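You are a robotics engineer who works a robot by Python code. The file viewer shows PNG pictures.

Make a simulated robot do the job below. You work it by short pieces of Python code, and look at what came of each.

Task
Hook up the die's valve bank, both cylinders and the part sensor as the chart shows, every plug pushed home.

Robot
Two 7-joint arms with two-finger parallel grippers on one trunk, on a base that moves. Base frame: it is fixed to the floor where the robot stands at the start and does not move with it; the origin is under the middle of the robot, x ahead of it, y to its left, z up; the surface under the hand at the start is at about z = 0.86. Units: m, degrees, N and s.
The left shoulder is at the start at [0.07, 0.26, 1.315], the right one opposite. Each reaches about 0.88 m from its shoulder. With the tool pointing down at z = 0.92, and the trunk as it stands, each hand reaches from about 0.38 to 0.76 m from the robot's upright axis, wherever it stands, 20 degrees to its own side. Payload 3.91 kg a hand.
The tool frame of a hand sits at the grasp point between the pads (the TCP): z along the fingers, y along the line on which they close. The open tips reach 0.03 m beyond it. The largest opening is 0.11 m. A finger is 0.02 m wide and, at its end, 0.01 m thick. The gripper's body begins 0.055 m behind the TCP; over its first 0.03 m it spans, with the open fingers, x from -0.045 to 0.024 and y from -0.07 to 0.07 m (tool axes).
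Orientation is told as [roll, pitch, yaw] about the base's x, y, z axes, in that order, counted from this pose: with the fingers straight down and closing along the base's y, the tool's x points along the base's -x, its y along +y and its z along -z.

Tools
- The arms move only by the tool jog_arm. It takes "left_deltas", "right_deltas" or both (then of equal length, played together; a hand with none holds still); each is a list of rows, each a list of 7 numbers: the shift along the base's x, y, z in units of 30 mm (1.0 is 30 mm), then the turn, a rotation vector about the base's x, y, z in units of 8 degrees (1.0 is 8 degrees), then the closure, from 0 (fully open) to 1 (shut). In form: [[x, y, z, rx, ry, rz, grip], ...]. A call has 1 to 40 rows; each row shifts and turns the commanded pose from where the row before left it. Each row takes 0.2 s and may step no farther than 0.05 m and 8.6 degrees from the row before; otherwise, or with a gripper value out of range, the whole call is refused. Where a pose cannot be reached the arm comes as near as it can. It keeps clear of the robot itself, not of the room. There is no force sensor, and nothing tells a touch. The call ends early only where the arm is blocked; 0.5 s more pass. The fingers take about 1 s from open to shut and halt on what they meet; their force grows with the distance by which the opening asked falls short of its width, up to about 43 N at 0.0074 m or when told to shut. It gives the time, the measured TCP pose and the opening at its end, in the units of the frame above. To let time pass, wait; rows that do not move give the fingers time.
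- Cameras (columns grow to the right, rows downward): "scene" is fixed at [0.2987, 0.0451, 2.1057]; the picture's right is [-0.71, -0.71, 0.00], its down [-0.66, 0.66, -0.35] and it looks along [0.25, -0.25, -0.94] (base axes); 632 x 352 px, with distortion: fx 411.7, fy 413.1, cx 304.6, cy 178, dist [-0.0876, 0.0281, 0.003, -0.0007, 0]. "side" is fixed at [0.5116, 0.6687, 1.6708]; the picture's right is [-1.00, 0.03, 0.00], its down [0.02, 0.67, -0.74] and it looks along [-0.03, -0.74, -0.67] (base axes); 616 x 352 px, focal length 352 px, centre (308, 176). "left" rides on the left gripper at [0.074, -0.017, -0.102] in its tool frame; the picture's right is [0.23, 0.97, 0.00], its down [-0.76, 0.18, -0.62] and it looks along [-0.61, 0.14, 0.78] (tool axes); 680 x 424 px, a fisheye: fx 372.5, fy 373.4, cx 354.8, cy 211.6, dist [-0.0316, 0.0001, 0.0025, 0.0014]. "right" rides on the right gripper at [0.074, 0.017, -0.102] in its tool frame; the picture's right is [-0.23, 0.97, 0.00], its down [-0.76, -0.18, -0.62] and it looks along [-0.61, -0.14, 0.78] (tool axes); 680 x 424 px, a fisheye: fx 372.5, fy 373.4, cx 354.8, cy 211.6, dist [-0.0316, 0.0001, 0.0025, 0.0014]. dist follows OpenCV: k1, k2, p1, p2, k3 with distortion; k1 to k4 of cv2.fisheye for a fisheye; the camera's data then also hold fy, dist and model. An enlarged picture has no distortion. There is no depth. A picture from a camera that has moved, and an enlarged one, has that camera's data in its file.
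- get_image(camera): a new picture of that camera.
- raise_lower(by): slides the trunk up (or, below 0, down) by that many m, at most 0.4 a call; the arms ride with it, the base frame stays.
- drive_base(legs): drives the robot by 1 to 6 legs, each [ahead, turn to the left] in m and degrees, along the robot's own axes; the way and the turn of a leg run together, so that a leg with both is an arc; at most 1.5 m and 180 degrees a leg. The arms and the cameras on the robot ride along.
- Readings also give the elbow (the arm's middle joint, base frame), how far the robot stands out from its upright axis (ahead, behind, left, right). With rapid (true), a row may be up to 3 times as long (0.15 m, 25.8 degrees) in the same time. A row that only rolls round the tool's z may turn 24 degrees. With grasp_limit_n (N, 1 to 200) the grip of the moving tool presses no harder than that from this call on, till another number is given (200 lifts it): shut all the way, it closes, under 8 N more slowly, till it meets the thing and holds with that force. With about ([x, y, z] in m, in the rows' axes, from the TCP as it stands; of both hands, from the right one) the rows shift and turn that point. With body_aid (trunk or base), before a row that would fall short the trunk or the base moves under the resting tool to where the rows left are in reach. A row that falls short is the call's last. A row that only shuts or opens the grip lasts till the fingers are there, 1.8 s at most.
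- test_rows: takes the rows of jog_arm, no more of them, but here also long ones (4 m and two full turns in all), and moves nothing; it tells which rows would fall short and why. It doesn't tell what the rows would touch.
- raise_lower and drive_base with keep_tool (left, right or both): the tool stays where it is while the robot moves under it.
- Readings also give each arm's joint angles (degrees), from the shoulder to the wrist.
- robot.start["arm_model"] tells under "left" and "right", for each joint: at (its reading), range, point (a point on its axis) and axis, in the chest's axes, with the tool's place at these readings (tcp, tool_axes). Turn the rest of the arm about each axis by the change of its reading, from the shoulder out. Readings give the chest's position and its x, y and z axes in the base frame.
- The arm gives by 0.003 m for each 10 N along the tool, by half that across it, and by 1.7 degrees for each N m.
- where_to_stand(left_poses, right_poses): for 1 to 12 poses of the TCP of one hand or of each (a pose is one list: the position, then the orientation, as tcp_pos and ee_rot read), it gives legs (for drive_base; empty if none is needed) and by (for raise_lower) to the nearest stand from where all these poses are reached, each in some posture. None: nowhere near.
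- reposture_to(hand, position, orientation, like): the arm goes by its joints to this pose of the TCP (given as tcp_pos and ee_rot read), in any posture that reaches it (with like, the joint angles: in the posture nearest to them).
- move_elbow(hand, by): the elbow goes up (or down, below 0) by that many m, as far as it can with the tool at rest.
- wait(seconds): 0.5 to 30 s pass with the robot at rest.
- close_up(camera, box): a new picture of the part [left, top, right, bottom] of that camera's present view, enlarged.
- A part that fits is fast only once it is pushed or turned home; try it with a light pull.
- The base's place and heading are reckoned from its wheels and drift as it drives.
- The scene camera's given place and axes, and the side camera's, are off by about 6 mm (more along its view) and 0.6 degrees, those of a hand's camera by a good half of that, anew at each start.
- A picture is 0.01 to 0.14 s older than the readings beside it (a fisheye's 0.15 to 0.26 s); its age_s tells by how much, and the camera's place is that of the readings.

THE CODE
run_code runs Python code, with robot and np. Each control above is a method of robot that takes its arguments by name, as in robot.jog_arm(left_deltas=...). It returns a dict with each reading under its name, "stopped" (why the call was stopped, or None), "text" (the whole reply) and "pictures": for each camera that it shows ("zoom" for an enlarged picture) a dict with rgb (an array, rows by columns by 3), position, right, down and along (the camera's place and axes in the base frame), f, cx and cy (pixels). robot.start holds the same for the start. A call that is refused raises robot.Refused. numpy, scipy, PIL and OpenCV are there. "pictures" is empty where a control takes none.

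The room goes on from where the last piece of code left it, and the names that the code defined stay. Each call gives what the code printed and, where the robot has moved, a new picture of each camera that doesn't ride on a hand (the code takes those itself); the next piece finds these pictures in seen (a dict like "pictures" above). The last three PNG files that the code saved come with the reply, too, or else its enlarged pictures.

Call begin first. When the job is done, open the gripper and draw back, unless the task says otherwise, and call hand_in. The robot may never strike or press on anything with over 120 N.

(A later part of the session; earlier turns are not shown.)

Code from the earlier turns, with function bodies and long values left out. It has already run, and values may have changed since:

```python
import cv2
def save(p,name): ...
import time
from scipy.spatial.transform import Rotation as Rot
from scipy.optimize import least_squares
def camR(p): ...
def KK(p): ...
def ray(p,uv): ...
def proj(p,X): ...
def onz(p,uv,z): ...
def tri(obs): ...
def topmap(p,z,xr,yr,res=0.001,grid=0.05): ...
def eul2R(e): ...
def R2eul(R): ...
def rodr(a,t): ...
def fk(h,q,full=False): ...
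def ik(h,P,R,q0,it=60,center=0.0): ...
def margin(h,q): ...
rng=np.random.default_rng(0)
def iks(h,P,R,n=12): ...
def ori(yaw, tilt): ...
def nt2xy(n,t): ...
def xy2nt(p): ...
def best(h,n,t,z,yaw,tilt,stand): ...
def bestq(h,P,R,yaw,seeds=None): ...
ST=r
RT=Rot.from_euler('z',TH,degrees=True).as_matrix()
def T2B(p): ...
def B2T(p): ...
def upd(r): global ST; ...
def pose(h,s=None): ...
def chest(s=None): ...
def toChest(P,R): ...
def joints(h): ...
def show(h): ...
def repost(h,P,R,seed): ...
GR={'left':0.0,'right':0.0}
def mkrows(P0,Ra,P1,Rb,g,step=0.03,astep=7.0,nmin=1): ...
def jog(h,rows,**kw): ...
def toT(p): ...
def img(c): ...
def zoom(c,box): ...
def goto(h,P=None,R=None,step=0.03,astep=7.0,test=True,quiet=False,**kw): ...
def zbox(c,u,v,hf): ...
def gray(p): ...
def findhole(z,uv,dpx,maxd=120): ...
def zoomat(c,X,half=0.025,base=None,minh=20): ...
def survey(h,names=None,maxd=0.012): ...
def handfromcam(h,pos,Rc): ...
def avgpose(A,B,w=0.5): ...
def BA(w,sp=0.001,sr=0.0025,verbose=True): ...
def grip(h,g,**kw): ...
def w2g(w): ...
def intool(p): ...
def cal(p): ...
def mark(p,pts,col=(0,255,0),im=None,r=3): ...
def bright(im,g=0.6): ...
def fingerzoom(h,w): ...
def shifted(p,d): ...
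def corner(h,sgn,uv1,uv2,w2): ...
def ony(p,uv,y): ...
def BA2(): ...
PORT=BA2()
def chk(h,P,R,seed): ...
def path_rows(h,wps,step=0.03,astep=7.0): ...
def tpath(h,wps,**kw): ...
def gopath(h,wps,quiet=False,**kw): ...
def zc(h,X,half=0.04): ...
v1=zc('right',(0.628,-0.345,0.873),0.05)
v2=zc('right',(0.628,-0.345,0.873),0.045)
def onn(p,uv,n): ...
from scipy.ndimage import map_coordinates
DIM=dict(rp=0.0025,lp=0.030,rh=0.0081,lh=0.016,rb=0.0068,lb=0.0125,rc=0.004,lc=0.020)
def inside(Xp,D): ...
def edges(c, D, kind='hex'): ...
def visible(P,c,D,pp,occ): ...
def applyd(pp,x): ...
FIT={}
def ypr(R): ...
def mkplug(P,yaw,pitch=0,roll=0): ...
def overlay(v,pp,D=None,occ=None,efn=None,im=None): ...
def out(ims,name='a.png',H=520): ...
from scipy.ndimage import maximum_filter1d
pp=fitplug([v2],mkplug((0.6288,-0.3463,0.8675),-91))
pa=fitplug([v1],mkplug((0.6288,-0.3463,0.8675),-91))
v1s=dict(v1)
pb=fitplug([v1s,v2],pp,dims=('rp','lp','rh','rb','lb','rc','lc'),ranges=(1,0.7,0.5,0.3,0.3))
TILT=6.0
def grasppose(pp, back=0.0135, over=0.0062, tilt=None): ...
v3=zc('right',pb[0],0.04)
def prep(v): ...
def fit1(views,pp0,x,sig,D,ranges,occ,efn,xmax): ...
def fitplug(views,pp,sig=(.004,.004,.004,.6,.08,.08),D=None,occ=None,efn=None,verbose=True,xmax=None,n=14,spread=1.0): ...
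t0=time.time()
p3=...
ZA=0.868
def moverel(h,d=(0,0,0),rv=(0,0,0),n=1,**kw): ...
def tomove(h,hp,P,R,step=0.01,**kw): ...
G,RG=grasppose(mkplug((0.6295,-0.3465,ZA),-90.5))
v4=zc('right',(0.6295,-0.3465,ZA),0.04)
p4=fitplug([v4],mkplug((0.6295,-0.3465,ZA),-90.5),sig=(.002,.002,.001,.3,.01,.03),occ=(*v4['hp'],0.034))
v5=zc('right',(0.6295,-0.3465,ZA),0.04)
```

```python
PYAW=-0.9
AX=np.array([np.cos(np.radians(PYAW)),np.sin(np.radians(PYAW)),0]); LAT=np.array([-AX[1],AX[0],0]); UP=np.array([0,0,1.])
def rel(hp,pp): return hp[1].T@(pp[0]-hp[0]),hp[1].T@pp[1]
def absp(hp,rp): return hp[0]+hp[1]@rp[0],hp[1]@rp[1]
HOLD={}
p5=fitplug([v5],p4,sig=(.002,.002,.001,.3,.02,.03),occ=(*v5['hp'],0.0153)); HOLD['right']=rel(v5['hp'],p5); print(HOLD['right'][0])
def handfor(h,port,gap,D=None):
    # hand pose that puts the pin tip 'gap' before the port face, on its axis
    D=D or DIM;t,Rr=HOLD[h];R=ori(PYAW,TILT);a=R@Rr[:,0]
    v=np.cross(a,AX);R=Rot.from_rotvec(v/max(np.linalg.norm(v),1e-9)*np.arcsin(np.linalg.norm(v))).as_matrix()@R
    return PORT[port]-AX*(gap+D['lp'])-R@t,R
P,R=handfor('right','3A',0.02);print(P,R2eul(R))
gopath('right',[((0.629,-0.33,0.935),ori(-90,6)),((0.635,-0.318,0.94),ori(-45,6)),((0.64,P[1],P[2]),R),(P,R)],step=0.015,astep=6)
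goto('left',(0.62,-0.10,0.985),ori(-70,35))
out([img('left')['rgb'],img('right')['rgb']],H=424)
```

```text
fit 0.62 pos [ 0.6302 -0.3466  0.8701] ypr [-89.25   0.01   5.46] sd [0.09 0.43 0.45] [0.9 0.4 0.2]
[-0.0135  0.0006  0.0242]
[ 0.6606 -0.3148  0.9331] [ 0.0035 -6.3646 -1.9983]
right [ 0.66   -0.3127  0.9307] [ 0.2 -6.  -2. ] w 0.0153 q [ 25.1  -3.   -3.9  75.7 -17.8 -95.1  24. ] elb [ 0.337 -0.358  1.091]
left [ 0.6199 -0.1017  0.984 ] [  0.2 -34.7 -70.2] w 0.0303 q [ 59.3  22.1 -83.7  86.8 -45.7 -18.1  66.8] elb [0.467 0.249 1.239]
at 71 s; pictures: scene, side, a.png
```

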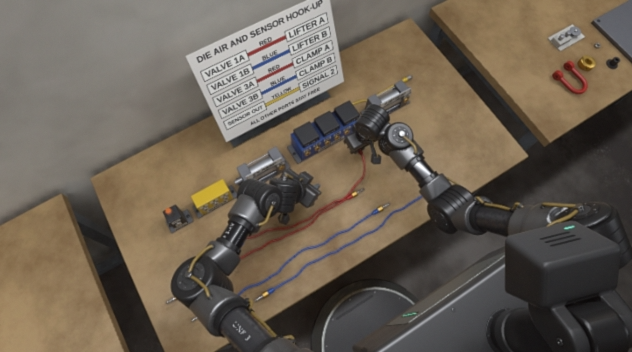

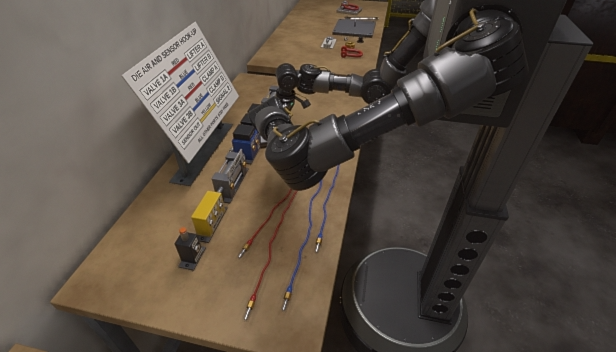

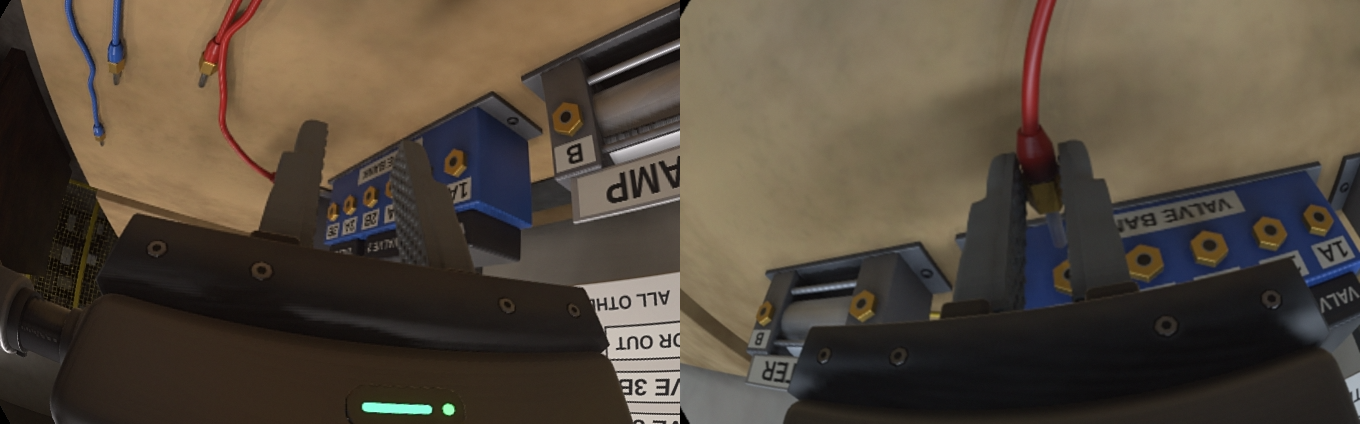

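```python
GR['left']=0.0
goto('left',(0.63,-0.13,0.975),ori(-75,45))
def twoviews(h,port,gap):
    o='left' if h=='right' else 'right'
    return zc(h,PORT[port]-AX*(gap+0.02),0.032),zc(o,PORT[port]-AX*(gap/2+0.025),0.052)
vo,vs=twoviews('right','3A',0.02)
pp=absp(vo['hp'],HOLD['right'])
out([mark(vo,[PORT['3A'],PORT['3B']],(255,0,0),overlay(vo,pp,occ=(*vo['hp'],0.0153))),mark(vs,[PORT['3A'],PORT['3B'],PORT['2B']],(255,0,0),overlay(vs,pp,occ=(*vo['hp'],0.0153)))],H=680)
```

```text
left [ 0.6297 -0.1267  0.9737] [ -0.1 -45.4 -74.8] w 0.1096 q [ 55.1  21.2 -82.5  80.4 -35.3  -8.   54.4] elb [0.454 0.243 1.215]
at 72 s; pictures: scene, side, a.png
```

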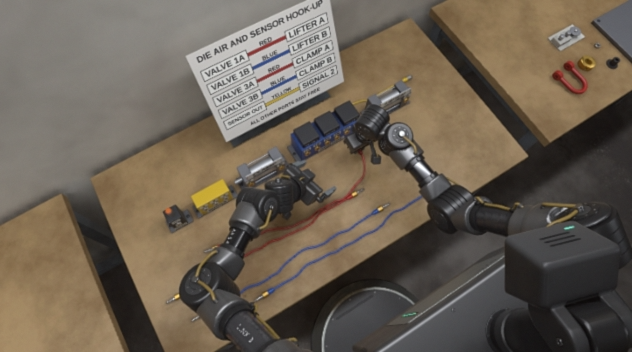

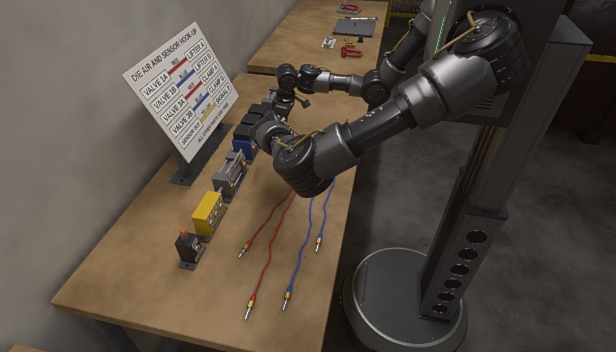

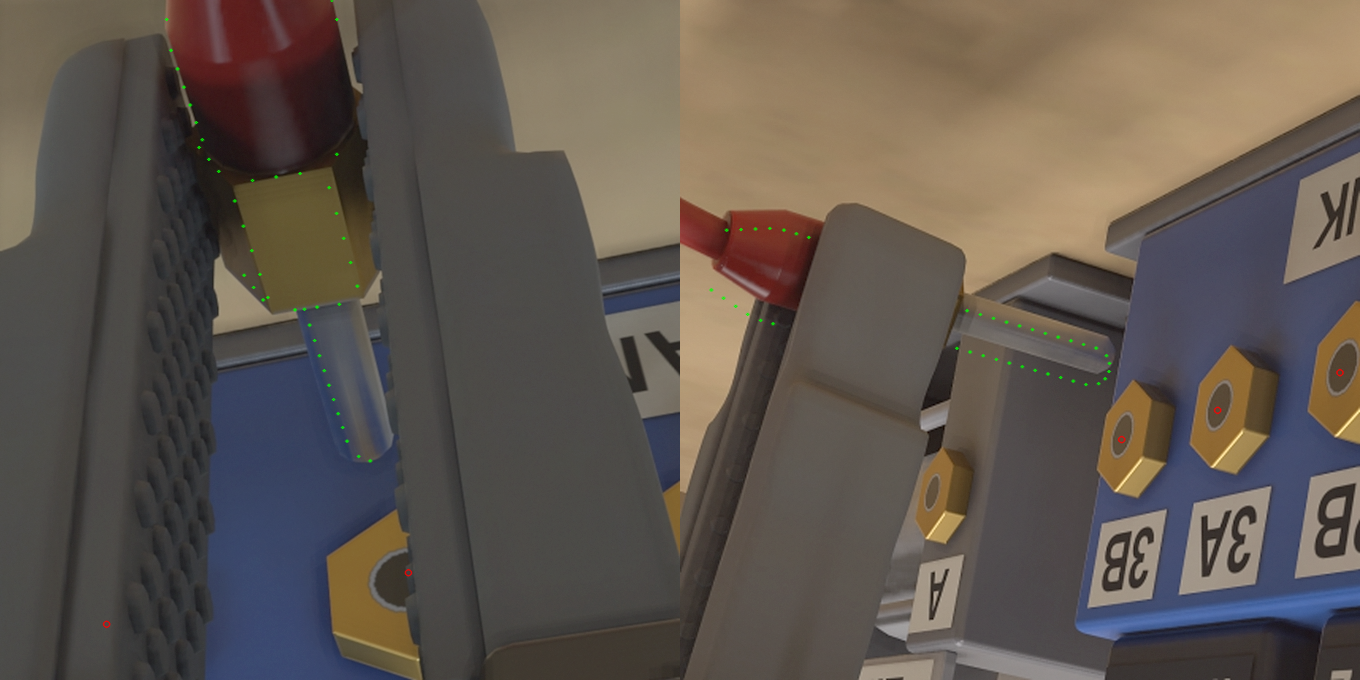

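```python
PD=dict(rd=0.0038,rn=0.0105)
def portmodel(X,PD=PD):
    a=np.linspace(0,2*np.pi,36,endpoint=False);P=[];T=[];K=[]
    for t in a: P.append(X+PD['rd']*(np.cos(t)*LAT+np.sin(t)*UP));T.append(-np.sin(t)*LAT+np.cos(t)*UP);K.append(0)
    V=[X+PD['rn']*(np.cos(t)*LAT+np.sin(t)*UP) for t in np.pi/6+np.arange(7)*np.pi/3]
    for i in range(6):
        for t in np.linspace(0.15,0.85,6): P.append(V[i]*(1-t)+V[i+1]*t);T.append(V[i+1]-V[i]);K.append(1)
    return np.array(P),np.array(T),np.array(K)
def register(v,port,rng_mm=5.0,PD=PD,verbose=True,pp=None,occ=None,D=None):
    X=PORT[port];P,T,K=portmodel(X,PD)
    u=proj(v,P);t=proj(v,P+1e-3*T)-u;t/=np.linalg.norm(t,axis=1)[:,None];n=np.c_[-t[:,1],t[:,0]];uc=proj(v,X)[0]
    n*=np.where(((u-uc)*n).sum(1)<0,-1,1)[:,None]
    im=prep(v);gx=cv2.Sobel(im,cv2.CV_32F,1,0)/8;gy=cv2.Sobel(im,cv2.CV_32F,0,1)/8
    dep=(X-v['position'])@v['along'];sc=v['f']/dep/1000
    def score(ds):
        q=(u[None]+ds[:,None]).astype(np.float32);qx,qy=q[...,0].copy(),q[...,1].copy()
        g=cv2.remap(gx,qx,qy,cv2.INTER_LINEAR)*n[None,:,0,None]+cv2.remap(gy,qx,qy,cv2.INTER_LINEAR)*n[None,:,1,None]
        s=np.where(K[None]==0,np.maximum(g[...,0],0)*1.5,np.linalg.norm(g,axis=-1))
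        return np.sqrt(s).mean(1)
    k=min(int(rng_mm*sc),85);ds=np.array([(i,j) for i in range(-k,k+1) for j in range(-k,k+1)],float);d=ds[score(ds).argmax()]
    ds=d+np.array([(i,j) for i in np.arange(-1,1.1,.25) for j in np.arange(-1,1.1,.25)]);s=score(ds);d=ds[s.argmax()]
    q=dict(v);sh=-(v['right']*d[0]+v['down']*d[1])/sc/1000
    dr=X-v['position'];dr/=np.linalg.norm(dr);sh-=dr*(sh@dr)
    q['position']=v['position']+sh;q['hp']=(v['hp'][0]+sh,v['hp'][1]);q['sh']=sh;q['score']=s.max()
    if verbose: print('reg',v['cam'],port,'shift mm',(sh*1000).round(1),'score %.2f'%s.max())
    return q
bs=[]
for rd in np.arange(.0034,.0043,.0002):
    print(round(rd,4),[round(register(vs,'3A',2,dict(rd=rd,rn=rn),False)['score'],2) for rn in np.arange(.0098,.0115,.0002)])
```

```text
0.0034 [np.float64(3.24), np.float64(3.46), np.float64(3.72), np.float64(3.94), np.float64(4.0), np.float64(3.84), np.float64(3.53), np.float64(3.19), np.float64(3.04)]
0.0036 [np.float64(3.52), np.float64(3.75), np.float64(4.02), np.float64(4.22), np.float64(4.28), np.float64(4.12), np.float64(3.82), np.float64(3.47), np.float64(3.26)]
0.0038 [np.float64(3.43), np.float64(3.66), np.float64(3.93), np.float64(4.13), np.float64(4.19), np.float64(4.03), np.float64(3.72), np.float64(3.37), np.float64(3.16)]
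0.004 [np.float64(2.88), np.float64(3.11), np.float64(3.34), np.float64(3.56), np.float64(3.61), np.float64(3.45), np.float64(3.16), np.float64(2.93), np.float64(2.78)]
0.0042 [np.float64(2.81), np.float64(2.93), np.float64(3.03), np.float64(3.05), np.float64(3.09), np.float64(3.07), np.float64(3.0), np.float64(2.9), np.float64(2.75)]
at 72 s; pictures: none, as the robot has not moved
```

```python
PD.update(rd=0.0037,rn=0.0105)
def enh(im):
    l=cv2.cvtColor(bright(im,0.75),cv2.COLOR_RGB2LAB);l[...,0]=cv2.createCLAHE(2.5,(4,4)).apply(l[...,0]);return cv2.cvtColor(l,cv2.COLOR_LAB2RGB)
ME={}
def offs(pp,port,D=None):
    D=D or DIM;tip=pp[0]+pp[1][:,0]*D['lp'];d=tip-PORT[port];y=ypr(pp[1])
    return np.array([-d@AX,d@LAT,d@UP])*1000,np.array([y[0]-PYAW,y[1]])
def measure(h,port,views=None,name='a.png',H=560,D=None,efn=None,draw=True,sig=(.002,.002,.002,.25,.04,.03),update=True,rm=5.0,half=(0.028,0.042)):
    D=D or DIM;o='left' if h=='right' else 'right'
    if views is None:
        pp=absp(pose(h),HOLD[h]);tip=pp[0]+pp[1][:,0]*D['lp'];gap=(PORT[port]-tip)@AX
        views=(zc(h,PORT[port]-AX*(gap+0.022),half[0]+max(gap,0)*0.2),zc(o,PORT[port]-AX*(gap/2+0.028),half[1]+gap/2))
    vo=register(views[0],port,rm,PD);vs=register(views[1],port,rm,PD)
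    pp=absp(vo['hp'],HOLD[h]);occ=(*vo['hp'],ST[h+'_gripper_width'])
    g=(PORT[port]-pp[0])@AX
    pp=fitplug([vo,vs],pp,sig=sig,occ=occ,D=D,efn=efn,xmax=g-0.001)
    e,a=offs(pp,port,D);rp=rel(vo['hp'],pp)
    print('%s gap %.1f lat %.2f up %.2f | yaw err %.1f pitch %.1f'%(port,*e,*a),'| in tool',(rp[0]*1000).round(1))
    if update: HOLD[h]=rp
    ME.update(vo=vo,vs=vs,pp=pp,e=e,a=a,occ=occ,h=h,port=port,D=D)
    if draw:
        ims=[]
        for v in (vo,vs):
            im=overlay(v,pp,D,occ,efn,im=np.ascontiguousarray(enh(v['rgb'])));im=mark(v,portmodel(PORT[port],PD)[0][::2],(255,0,0),im,1);ims.append(im)
        out(ims,name,H)
    return e,a
def align(gap,rot=True,step=0.004,k=1.0):
    h,port,pp,D=ME['h'],ME['port'],ME['pp'],ME['D'];hp=ME['vo']['hp'];a=pp[1][:,0];v=np.cross(a,AX)*(1 if rot else 0)
    dR=Rot.from_rotvec(v).as_matrix();tip=pp[0]+a*D['lp'];tgt=PORT[port]-AX*gap
    P=tgt+dR@(hp[0]-tip);R=dR@hp[1];print('move',((P-hp[0])*1000).round(1),np.degrees(v).round(1))
    return tomove(h,hp,P,R,step)
measure('right','3A',(vo,vs),name='b.png',sig=(.002,.002,.002,.25,.04,.03))
align(0.006)
measure('right','3A')
```

```text
reg right 3A shift mm [-0.4  0.3 -0.6] score 2.56
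reg left 3A shift mm [-0.1 -0.3  0.8] score 4.29
fit 0.60 pos [ 0.6766 -0.3145  0.9078] ypr [-2.47  0.08 -0.49] sd [0.08 0.05 0.05] [1.  0.1 0.1]
3A gap 20.2 lat -0.63 up -2.68 | yaw err -1.6 pitch 0.1 | in tool [-14.6  -0.2  25.7]
move [14.2 -0.9  2.7] [0.  0.1 1.6]
reg right 3A shift mm [0.1 0.3 0. ] score 2.62
reg left 3A shift mm [ 0.5  0.4 -0.4] score 4.03
fit 0.63 pos [ 0.6911 -0.3149  0.9111] ypr [-1.03  0.06  0.76] sd [0.08 0.05 0.05] [1.1 0.1 0.1]
3A gap 5.7 lat -0.01 up 0.65 | yaw err -0.1 pitch 0.1 | in tool [-14.4  -0.2  25.3]
at 73 s; pictures: scene, side, b.png, a.png
```

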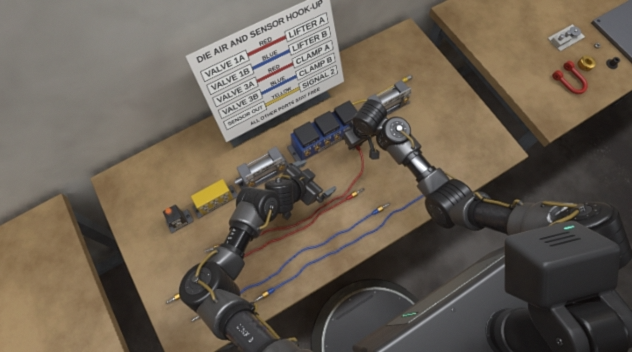

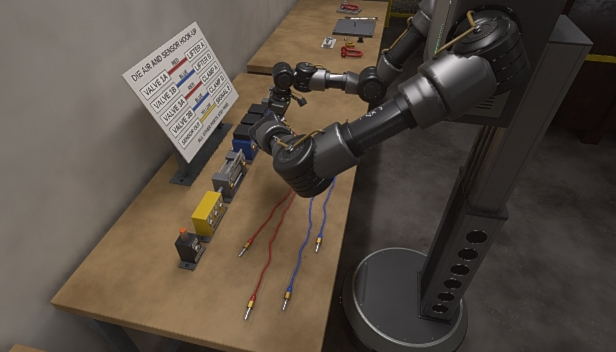

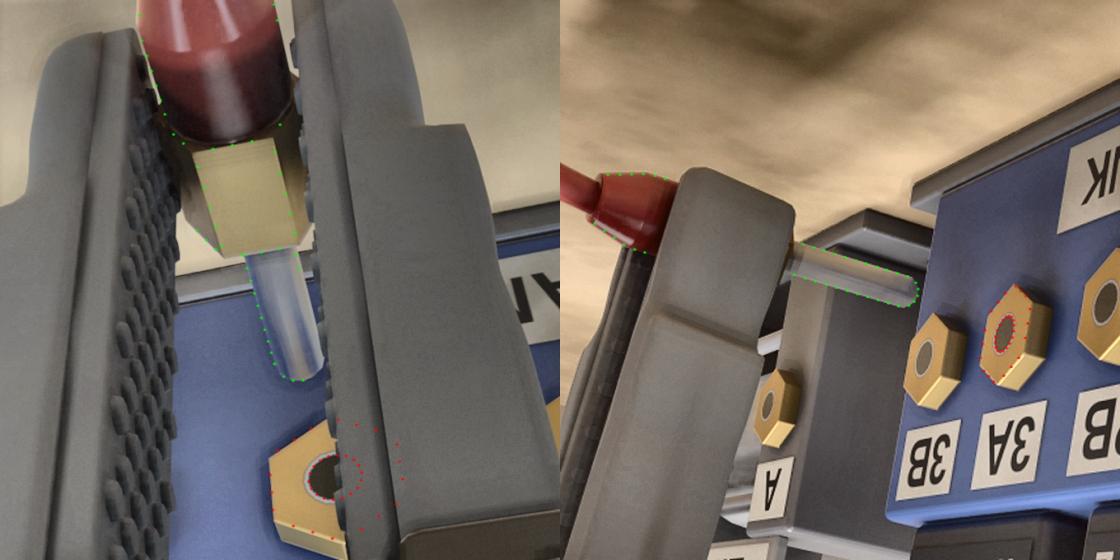

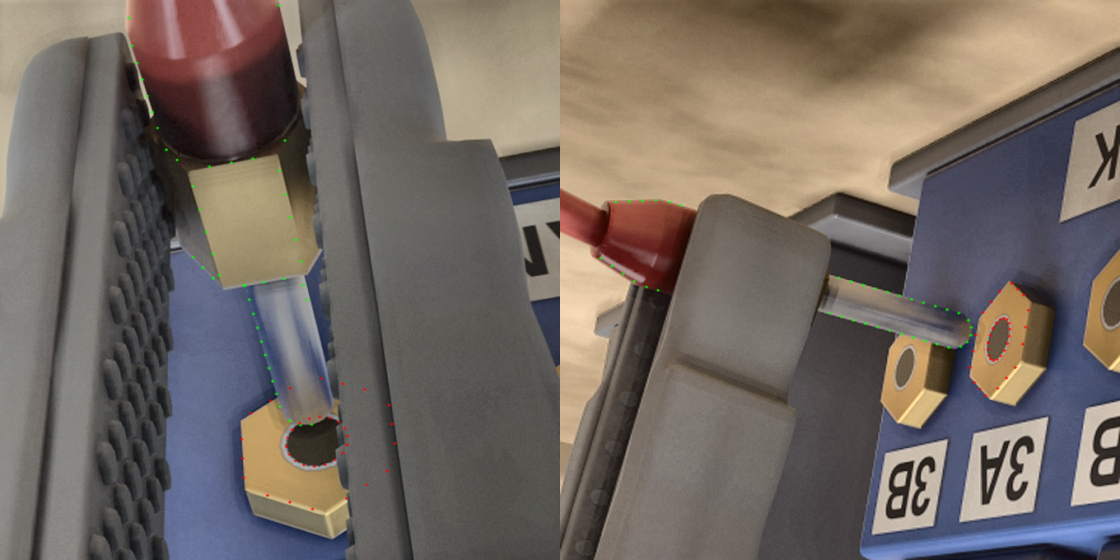

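```python
align(0.002,rot=False)
e,a=measure('right','3A',draw=False)
if np.hypot(e[1],e[2])>0.4:
    align(0.0015,rot=False); e,a=measure('right','3A',draw=False)
if np.hypot(e[1],e[2])<0.6:
    align(-0.008,rot=False,step=0.002); show('right')
e,a=measure('right','3A')
```

```text
move [ 3.7 -0.  -0.6] [0. 0. 0.]
reg right 3A shift mm [-1.3  0.8 -1.7] score 2.78
reg left 3A shift mm [0.5 0.2 0.2] score 3.80
fit 0.60 pos [ 0.6928 -0.3144  0.9105] ypr [-1.19 -0.01  0.12] sd [0.09 0.05 0.05] [0.9 0.1 0.1]
3A gap 4.0 lat 0.44 up -0.06 | yaw err -0.3 pitch -0.0 | in tool [-13.2   0.   24.2]
move [ 2.5 -0.5  0.1] [-0. -0.  0.]
reg right 3A shift mm [-1.1  1.  -1.4] score 2.50
reg left 3A shift mm [0.4 0.1 0.2] score 3.55
fit 0.59 pos [ 0.6962 -0.315   0.9103] ypr [-1.14 -0.11  0.54] sd [0.09 0.05 0.05] [1.  0.1 0.1]
3A gap 0.5 lat -0.06 up -0.27 | yaw err -0.2 pitch -0.1 | in tool [-13.5  -0.   24.5]
move [ 8.5 -0.1  0.3] [-0. -0.  0.]
right [ 0.6877 -0.3151  0.9345] [ 0.3 -6.1 -0.8] w 0.0153 q [ 30.1  -2.8  -4.   68.2 -17.6 -92.4  22.5] elb [ 0.363 -0.363  1.111]
reg right 3A shift mm [-0.3  0.3 -0.4] score 2.39
reg left 3A shift mm [ 0.9  0.5 -0.2] score 3.32
fit 0.60 pos [ 0.7046 -0.3153  0.9106] ypr [-1.18 -0.16  0.7 ] sd [0.11 0.06 0.05] [1.1 0.1 0.2]
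3A gap -7.9 lat -0.25 up 0.01 | yaw err -0.3 pitch -0.2 | in tool [-14.3  -0.2  25.3]
at 76 s; pictures: scene, side, a.png
```

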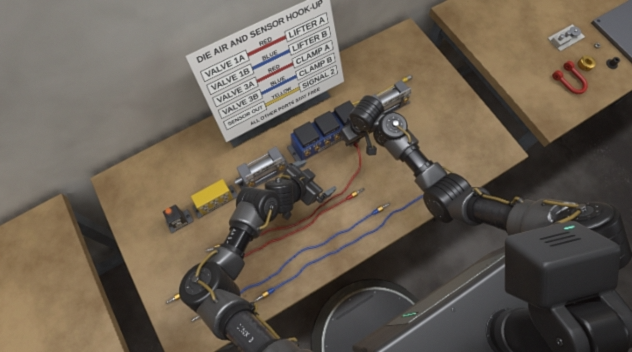

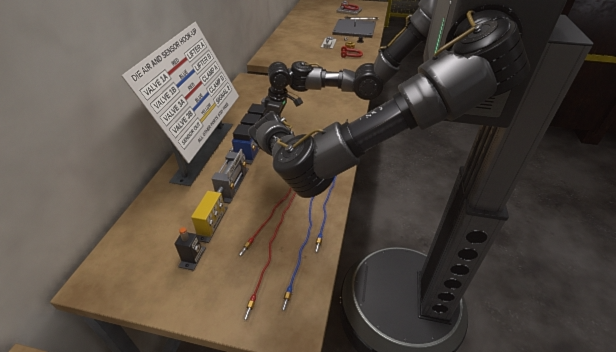

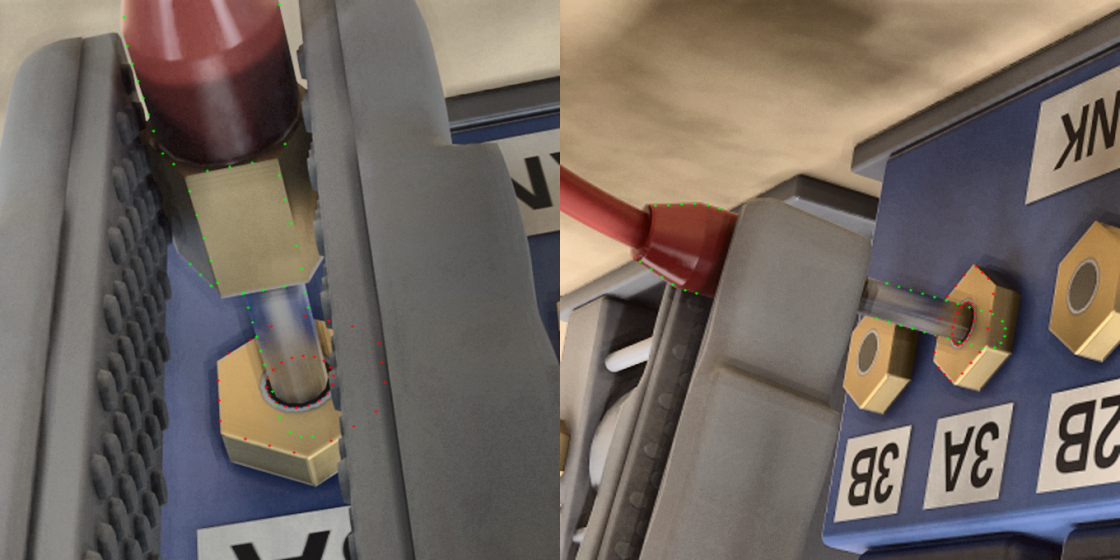

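```python
moverel('right',AX*0.014,n=5); show('right'); measure('right','3A',draw=False,rm=3)
moverel('right',AX*0.006,n=3); show('right'); measure('right','3A',rm=3)
```

```text
right [ 0.6996 -0.3162  0.9345] [ 0.1 -5.6 -0.5] w 0.0153 q [ 32.6  -2.7  -4.1  63.9 -17.2 -91.2  22.1] elb [ 0.375 -0.364  1.119]
reg right 3A shift mm [-0.8  0.1 -0.8] score 2.16
reg left 3A shift mm [ 0.   0.2 -0.7] score 2.86
fit 0.55 pos [ 0.7153 -0.3155  0.9107] ypr [-0.6  -0.04  0.36] sd [0.11 0.11 0.1 ] [1.1 0.2 0.3]
3A gap -18.6 lat 0.03 up 0.17 | yaw err 0.3 pitch -0.0 | in tool [-14.4  -0.   25.2]
right [ 0.7042 -0.3165  0.9344] [ 0.1 -5.6 -0.5] w 0.0153 q [ 33.6  -2.6  -4.2  62.2 -17.  -90.5  22. ] elb [ 0.381 -0.364  1.123]
reg right 3A shift mm [-0.2  1.1 -0.3] score 1.47
reg left 3A shift mm [-0.3  0.  -0.7] score 2.39
fit 0.55 pos [ 0.7203 -0.3156  0.9113] ypr [-1.    0.52 -0.55] sd [0.16 0.18 0.27] [1.2 0.6 0.5]
3A gap -23.6 lat -0.27 up 1.07 | yaw err -0.1 pitch 0.5 | in tool [-13.8  -0.1  24.3]
at 78 s; pictures: scene, side, a.png
```

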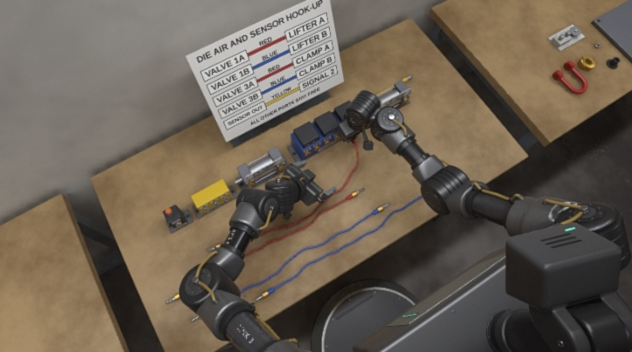

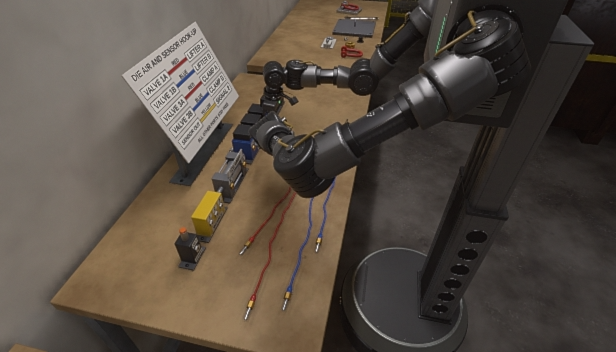

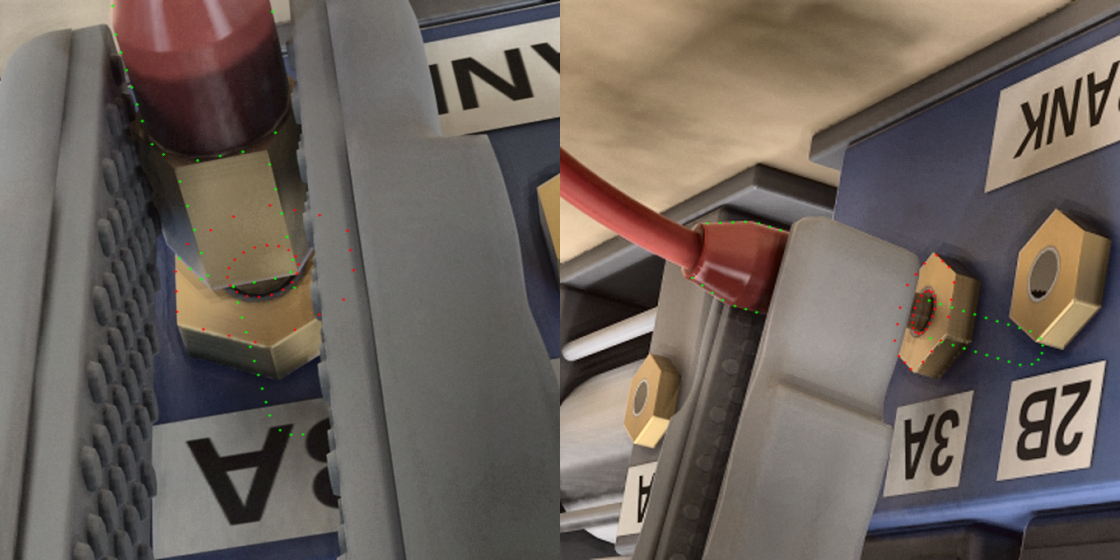

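```python
for d in (0.004,0.004,0.003):
    moverel('right',AX*d,n=2); show('right'); e,a=measure('right','3A',rm=2,update=False,sig=(.002,.001,.001,.05,.02,.02))
    if e[0]<-29.3: break
```

```text
right [ 0.7077 -0.3165  0.934 ] [ 0.1 -5.7 -0.5] w 0.0153 q [ 34.3  -2.6  -4.5  60.9 -16.8 -89.7  22. ] elb [ 0.387 -0.365  1.126]
reg right 3A shift mm [-1.3  0.7 -1.3] score 1.00
reg left 3A shift mm [-0.5 -0.  -0.7] score 1.95
fit 0.59 pos [ 0.7222 -0.3156  0.9114] ypr [-1.13  0.83 -0.6 ] sd [0.15 0.16 0.24] [1.1 0.5 0.4]
3A gap -25.5 lat -0.28 up 1.27 | yaw err -0.2 pitch 0.8 | in tool [-13.1  -0.   23.6]
right [ 0.7101 -0.3164  0.9352] [-0.  -5.6 -0.4] w 0.0153 q [ 35.   -2.5  -4.6  59.5 -16.7 -89.2  21.9] elb [ 0.39  -0.36   1.129]
reg right 3A shift mm [-0.7  0.4 -0.6] score 0.97
reg left 3A shift mm [ 0.6  0.4 -0.5] score 0.76
fit 0.54 pos [ 0.7267 -0.3157  0.9114] ypr [-0.8   1.07 -0.95] sd [0.13 0.29 0.37] [1.5 0.8 0.7]
3A gap -30.0 lat -0.10 up 1.47 | yaw err 0.1 pitch 1.1 | in tool [-14.3  -0.1  24.5]
at 79 s; pictures: scene, side, a.png
```

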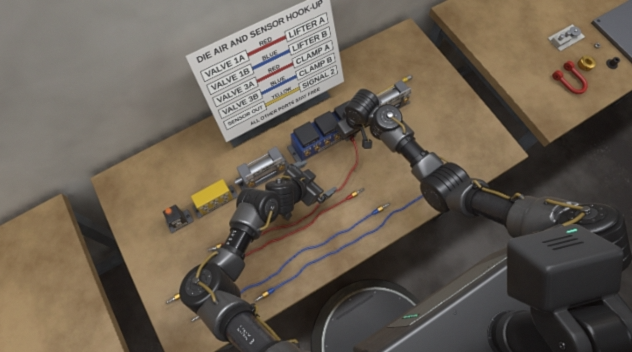

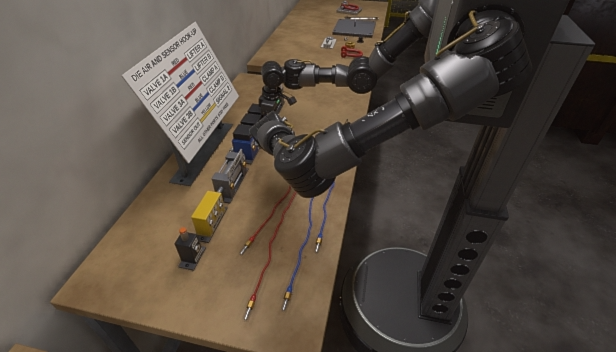

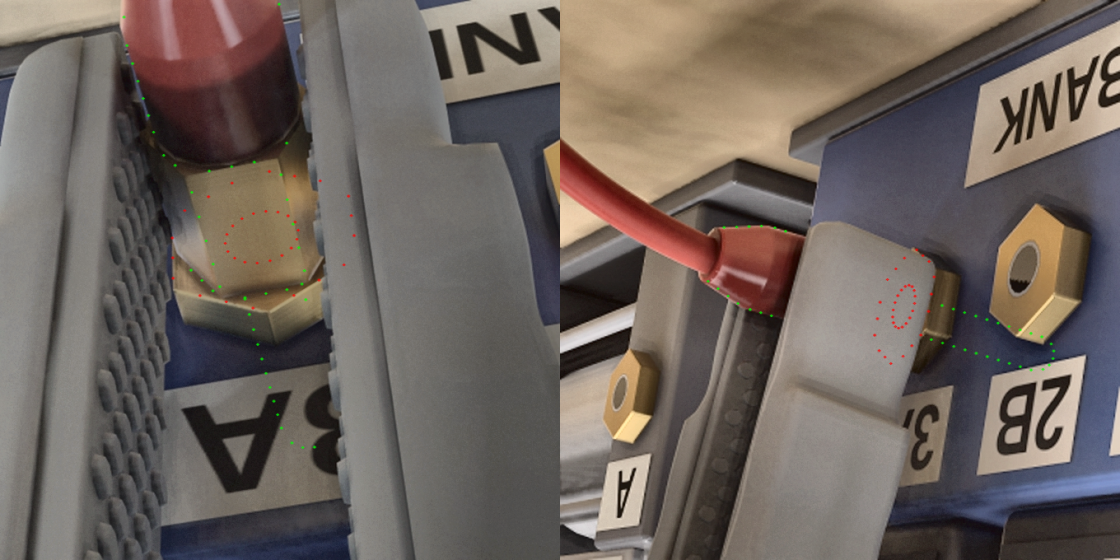

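```python
class Track:
    def __init__(s,h,port,D=None):
        D=D or DIM;s.o='left' if h=='right' else 'right';s.h=h;s.port=port;X=PORT[port]-AX*0.018
        base=img(s.o);bc=cal(base);uv=proj(bc,X)[0];hf=0.05/np.linalg.norm(X-bc['position'])*base['f']
        s.box=[uv[0]-hf,uv[1]-hf,uv[0]+hf,uv[1]+hf];s.v=cal(zoom(s.o,s.box))
        s.pts={'boot':ME['pp'][0]-ME['pp'][1][:,0]*(D['lh']+D['lc']-0.004),'dev':PORT[port]+AX*0.007+UP*0.018,'finger':ME['vo']['hp'][0]+ME['vo']['hp'][1]@[0.008,(1 if h=='right' else -1)*0.018,0.008]}
    def __call__(s,lab=''):
        v=zoom(s.o,s.box);r={}
        for k,X in s.pts.items():
            u=proj(s.v,X)[0];du=proj(s.v,X+AX*0.001)[0]-u;x,y=u.round().astype(int);w=42 if k!='boot' else 34
            x=int(np.clip(x,w,679-w));y=int(np.clip(y,w,v['rgb'].shape[0]-1-w))
            T=s.v['rgb'][y-w:y+w,x-w:x+w];m=cv2.matchTemplate(v['rgb'],T,cv2.TM_CCOEFF_NORMED);_,mx,_,(a,b)=cv2.minMaxLoc(m)
            sub=lambda l,c,r_:0.5*(l-r_)/(l-2*c+r_)
            try: d=np.array([a+sub(*m[b,a-1:a+2])-(x-w),b+sub(*m[b-1:b+2,a])-(y-w)])
            except Exception: d=np.array([a-(x-w),b-(y-w)],float)
            r[k]=d@du/(du@du)
        print(lab,'boot %.2f finger %.2f (dev %.2f)'%(r['boot']-r['dev'],r['finger']-r['dev'],r['dev']),'tcp',(pose(s.h)[0]*1000).round(1),'pitch',R2eul(pose(s.h)[1])[1].round(1));s.last=v;return r['boot']-r['dev']
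tr=Track('right','3A');tr('start')
moverel('right',AX*0.003,n=2);tr('+3')
moverel('right',-AX*0.003,n=2);tr('-3')
moverel('right',-AX*0.003,n=2);tr('-3')
out([mark(tr.v,list(tr.pts.values()),r=30),tr.last['rgb']],H=450)
```

```text
start boot -0.00 finger -0.01 (dev 0.00) tcp [ 710.1 -316.4  935.2] pitch -5.6
+3 boot -0.03 finger -0.04 (dev 1.02) tcp [ 710.2 -316.4  935.2] pitch -5.4
-3 boot 0.04 finger 0.04 (dev 0.59) tcp [ 710.2 -316.3  935.2] pitch -5.4
-3 boot 0.04 finger 0.08 (dev -0.21) tcp [ 710.1 -316.2  935.1] pitch -5.7
at 81 s; pictures: scene, side, a.png
```

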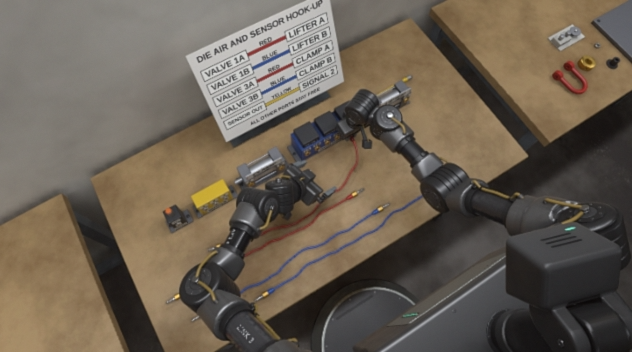

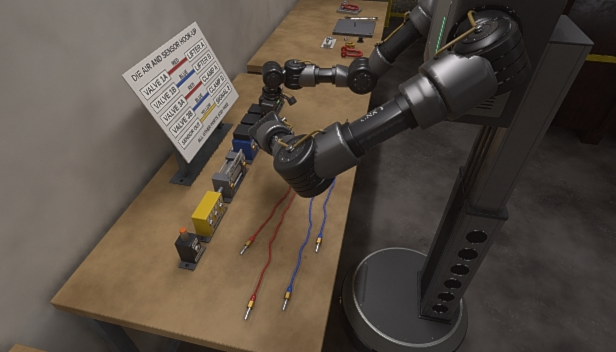

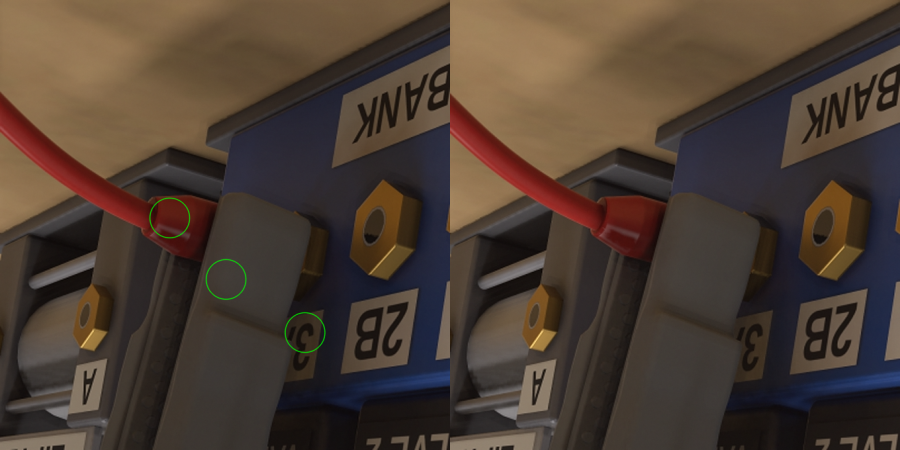

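```python
for d in (0.003,0.0025,0.002):
    moverel('right',-AX*d,n=2)
    if tr('-%.1f'%(d*1000))<-0.5: break
```

```text
-3.0 boot 0.02 finger 0.03 (dev -1.06) tcp [ 710.  -316.3  934.9] pitch -6.0
-2.5 boot 0.05 finger 0.04 (dev -1.87) tcp [ 709.9 -316.4  934.8] pitch -6.2
-2.0 boot 0.00 finger -0.04 (dev -2.34) tcp [ 709.7 -316.3  934.7] pitch -6.4
at 83 s; pictures: scene, side, 312_zoom.png, 314_zoom.png, 316_zoom.png
```

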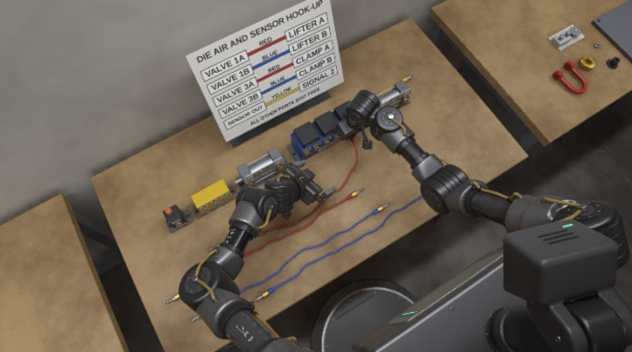

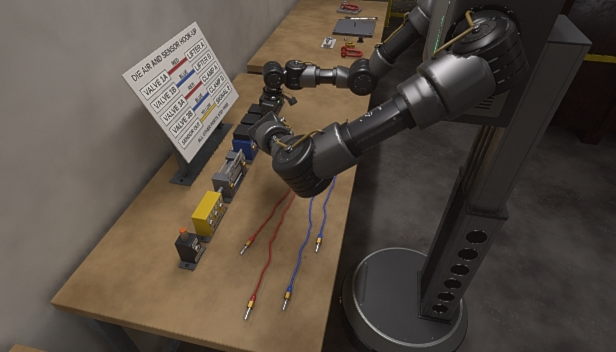

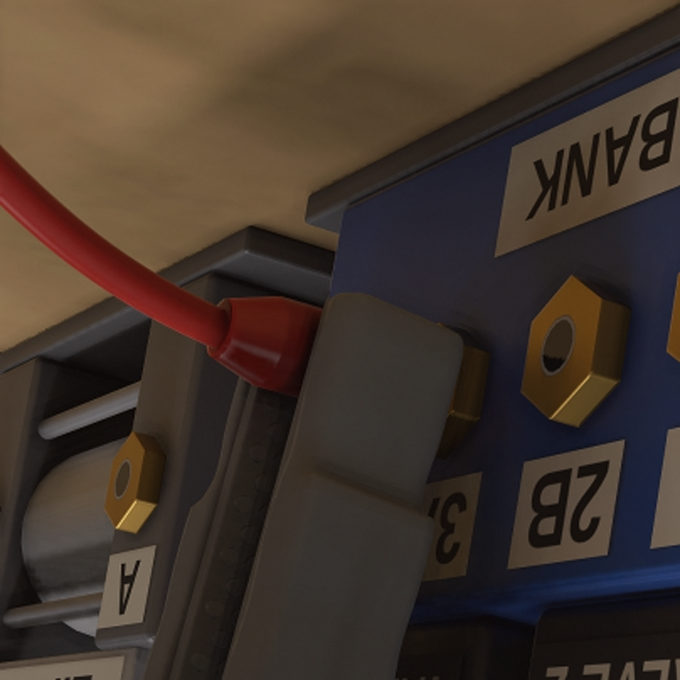

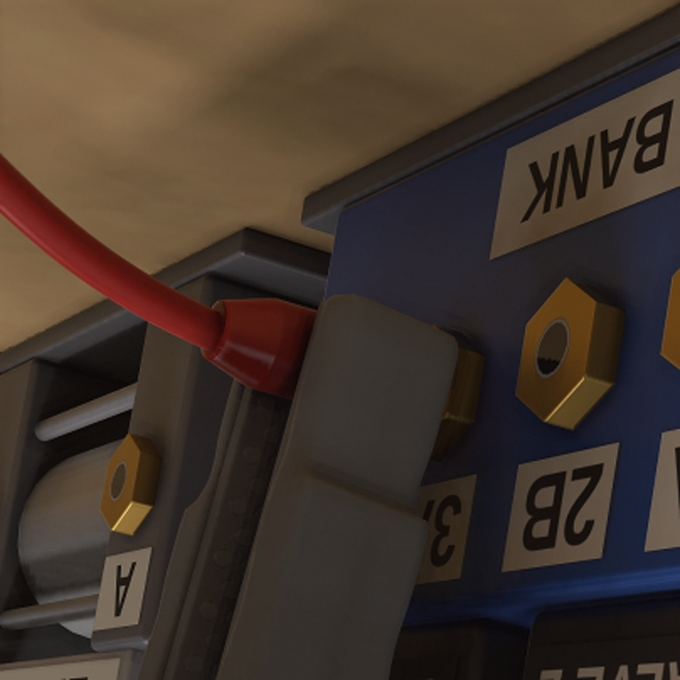

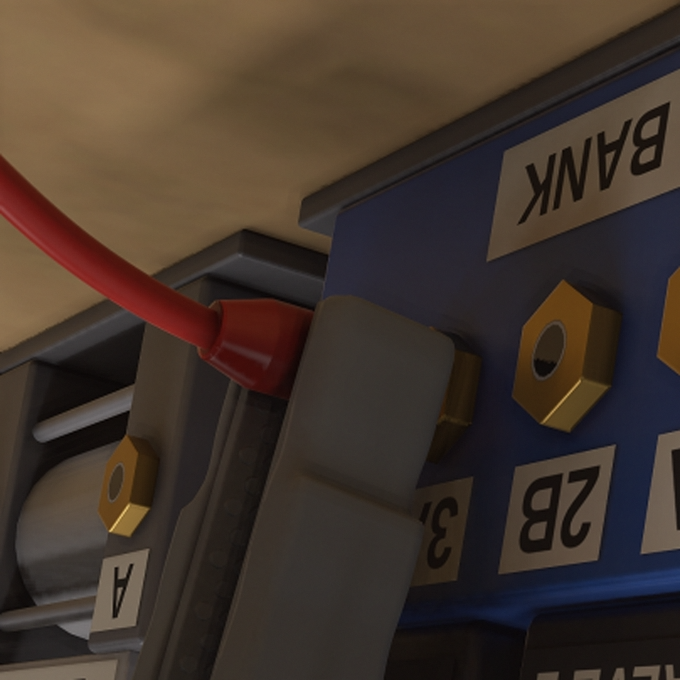

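```python
moverel('right',AX*0.005,n=2)
grip('right',w2g(0.028))
moverel('right',-AX*0.003+UP*0.012,n=2); moverel('right',-AX*0.03+UP*0.022,n=3); show('right')
vv=zc('left',PORT['3A']-AX*0.012,0.035); vr=zc('right',PORT['3A']-AX*0.012,0.035)
out([enh(vv['rgb']),enh(vr['rgb'])],H=500)
```

```text
right [ 0.6778 -0.3172  0.9691] [ 0.2 -5.9 -0.6] w 0.0283 q [ 28.8  -4.3  -1.6  76.5 -18.3 -99.9  21.2] elb [ 0.354 -0.352  1.105]
at 87 s; pictures: scene, side, a.png
```

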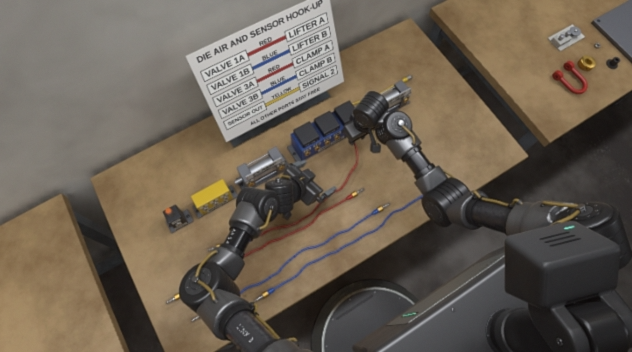

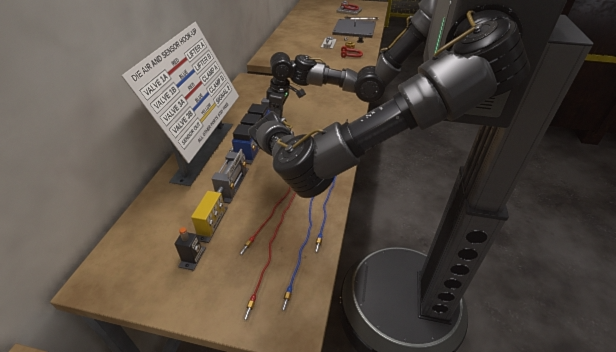

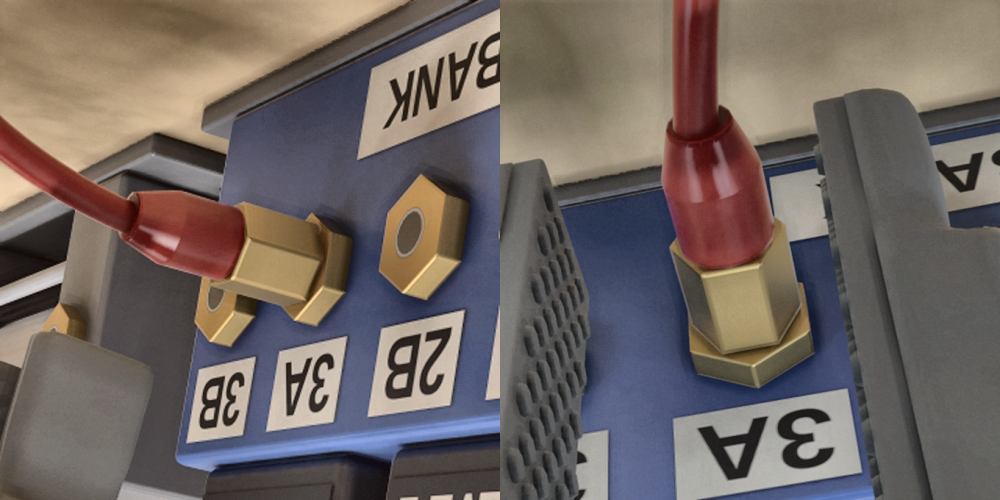

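```python
GR['left']=w2g(0.034)
goto('left',(0.58,0.16,1.02),ori(0,20))
repost('left',(0.60,0.16,1.02),ori(0,35),[20,10,0,110,-35,-90,40])
goto('left',(0.58,0.20,0.97),ori(0,20))
v1=zc('left',(0.65,0.23,ZA),0.07); save(v1,'a.png')
```

```text
left [0.5786 0.1614 1.0233] [ -0.3 -19.8   0.3] w 0.0339 q [ 63.8  45.7 -82.7 111.5 -74.4 -38.5 148.8] elb [0.412 0.386 1.299]
ik [  5.  -6.  15. 116. -23. -85.   7.] 1.0042359647301298e-14
left [0.6012 0.1592 1.0197] [ -0.  -35.    0.2] w 0.0339 q [  5.3  -6.1  14.3 116.2 -20.5 -85.7   5.6] elb [0.216 0.105 1.046]
left [0.5788 0.203  0.9704] [ -0.2 -19.9  -0.1] w 0.0339 q [  9.1  -7.   23.4 108.  -21.  -95.7  -2.9] elb [0.239 0.105 1.048]
at 94 s; pictures: scene, side, a.png
```

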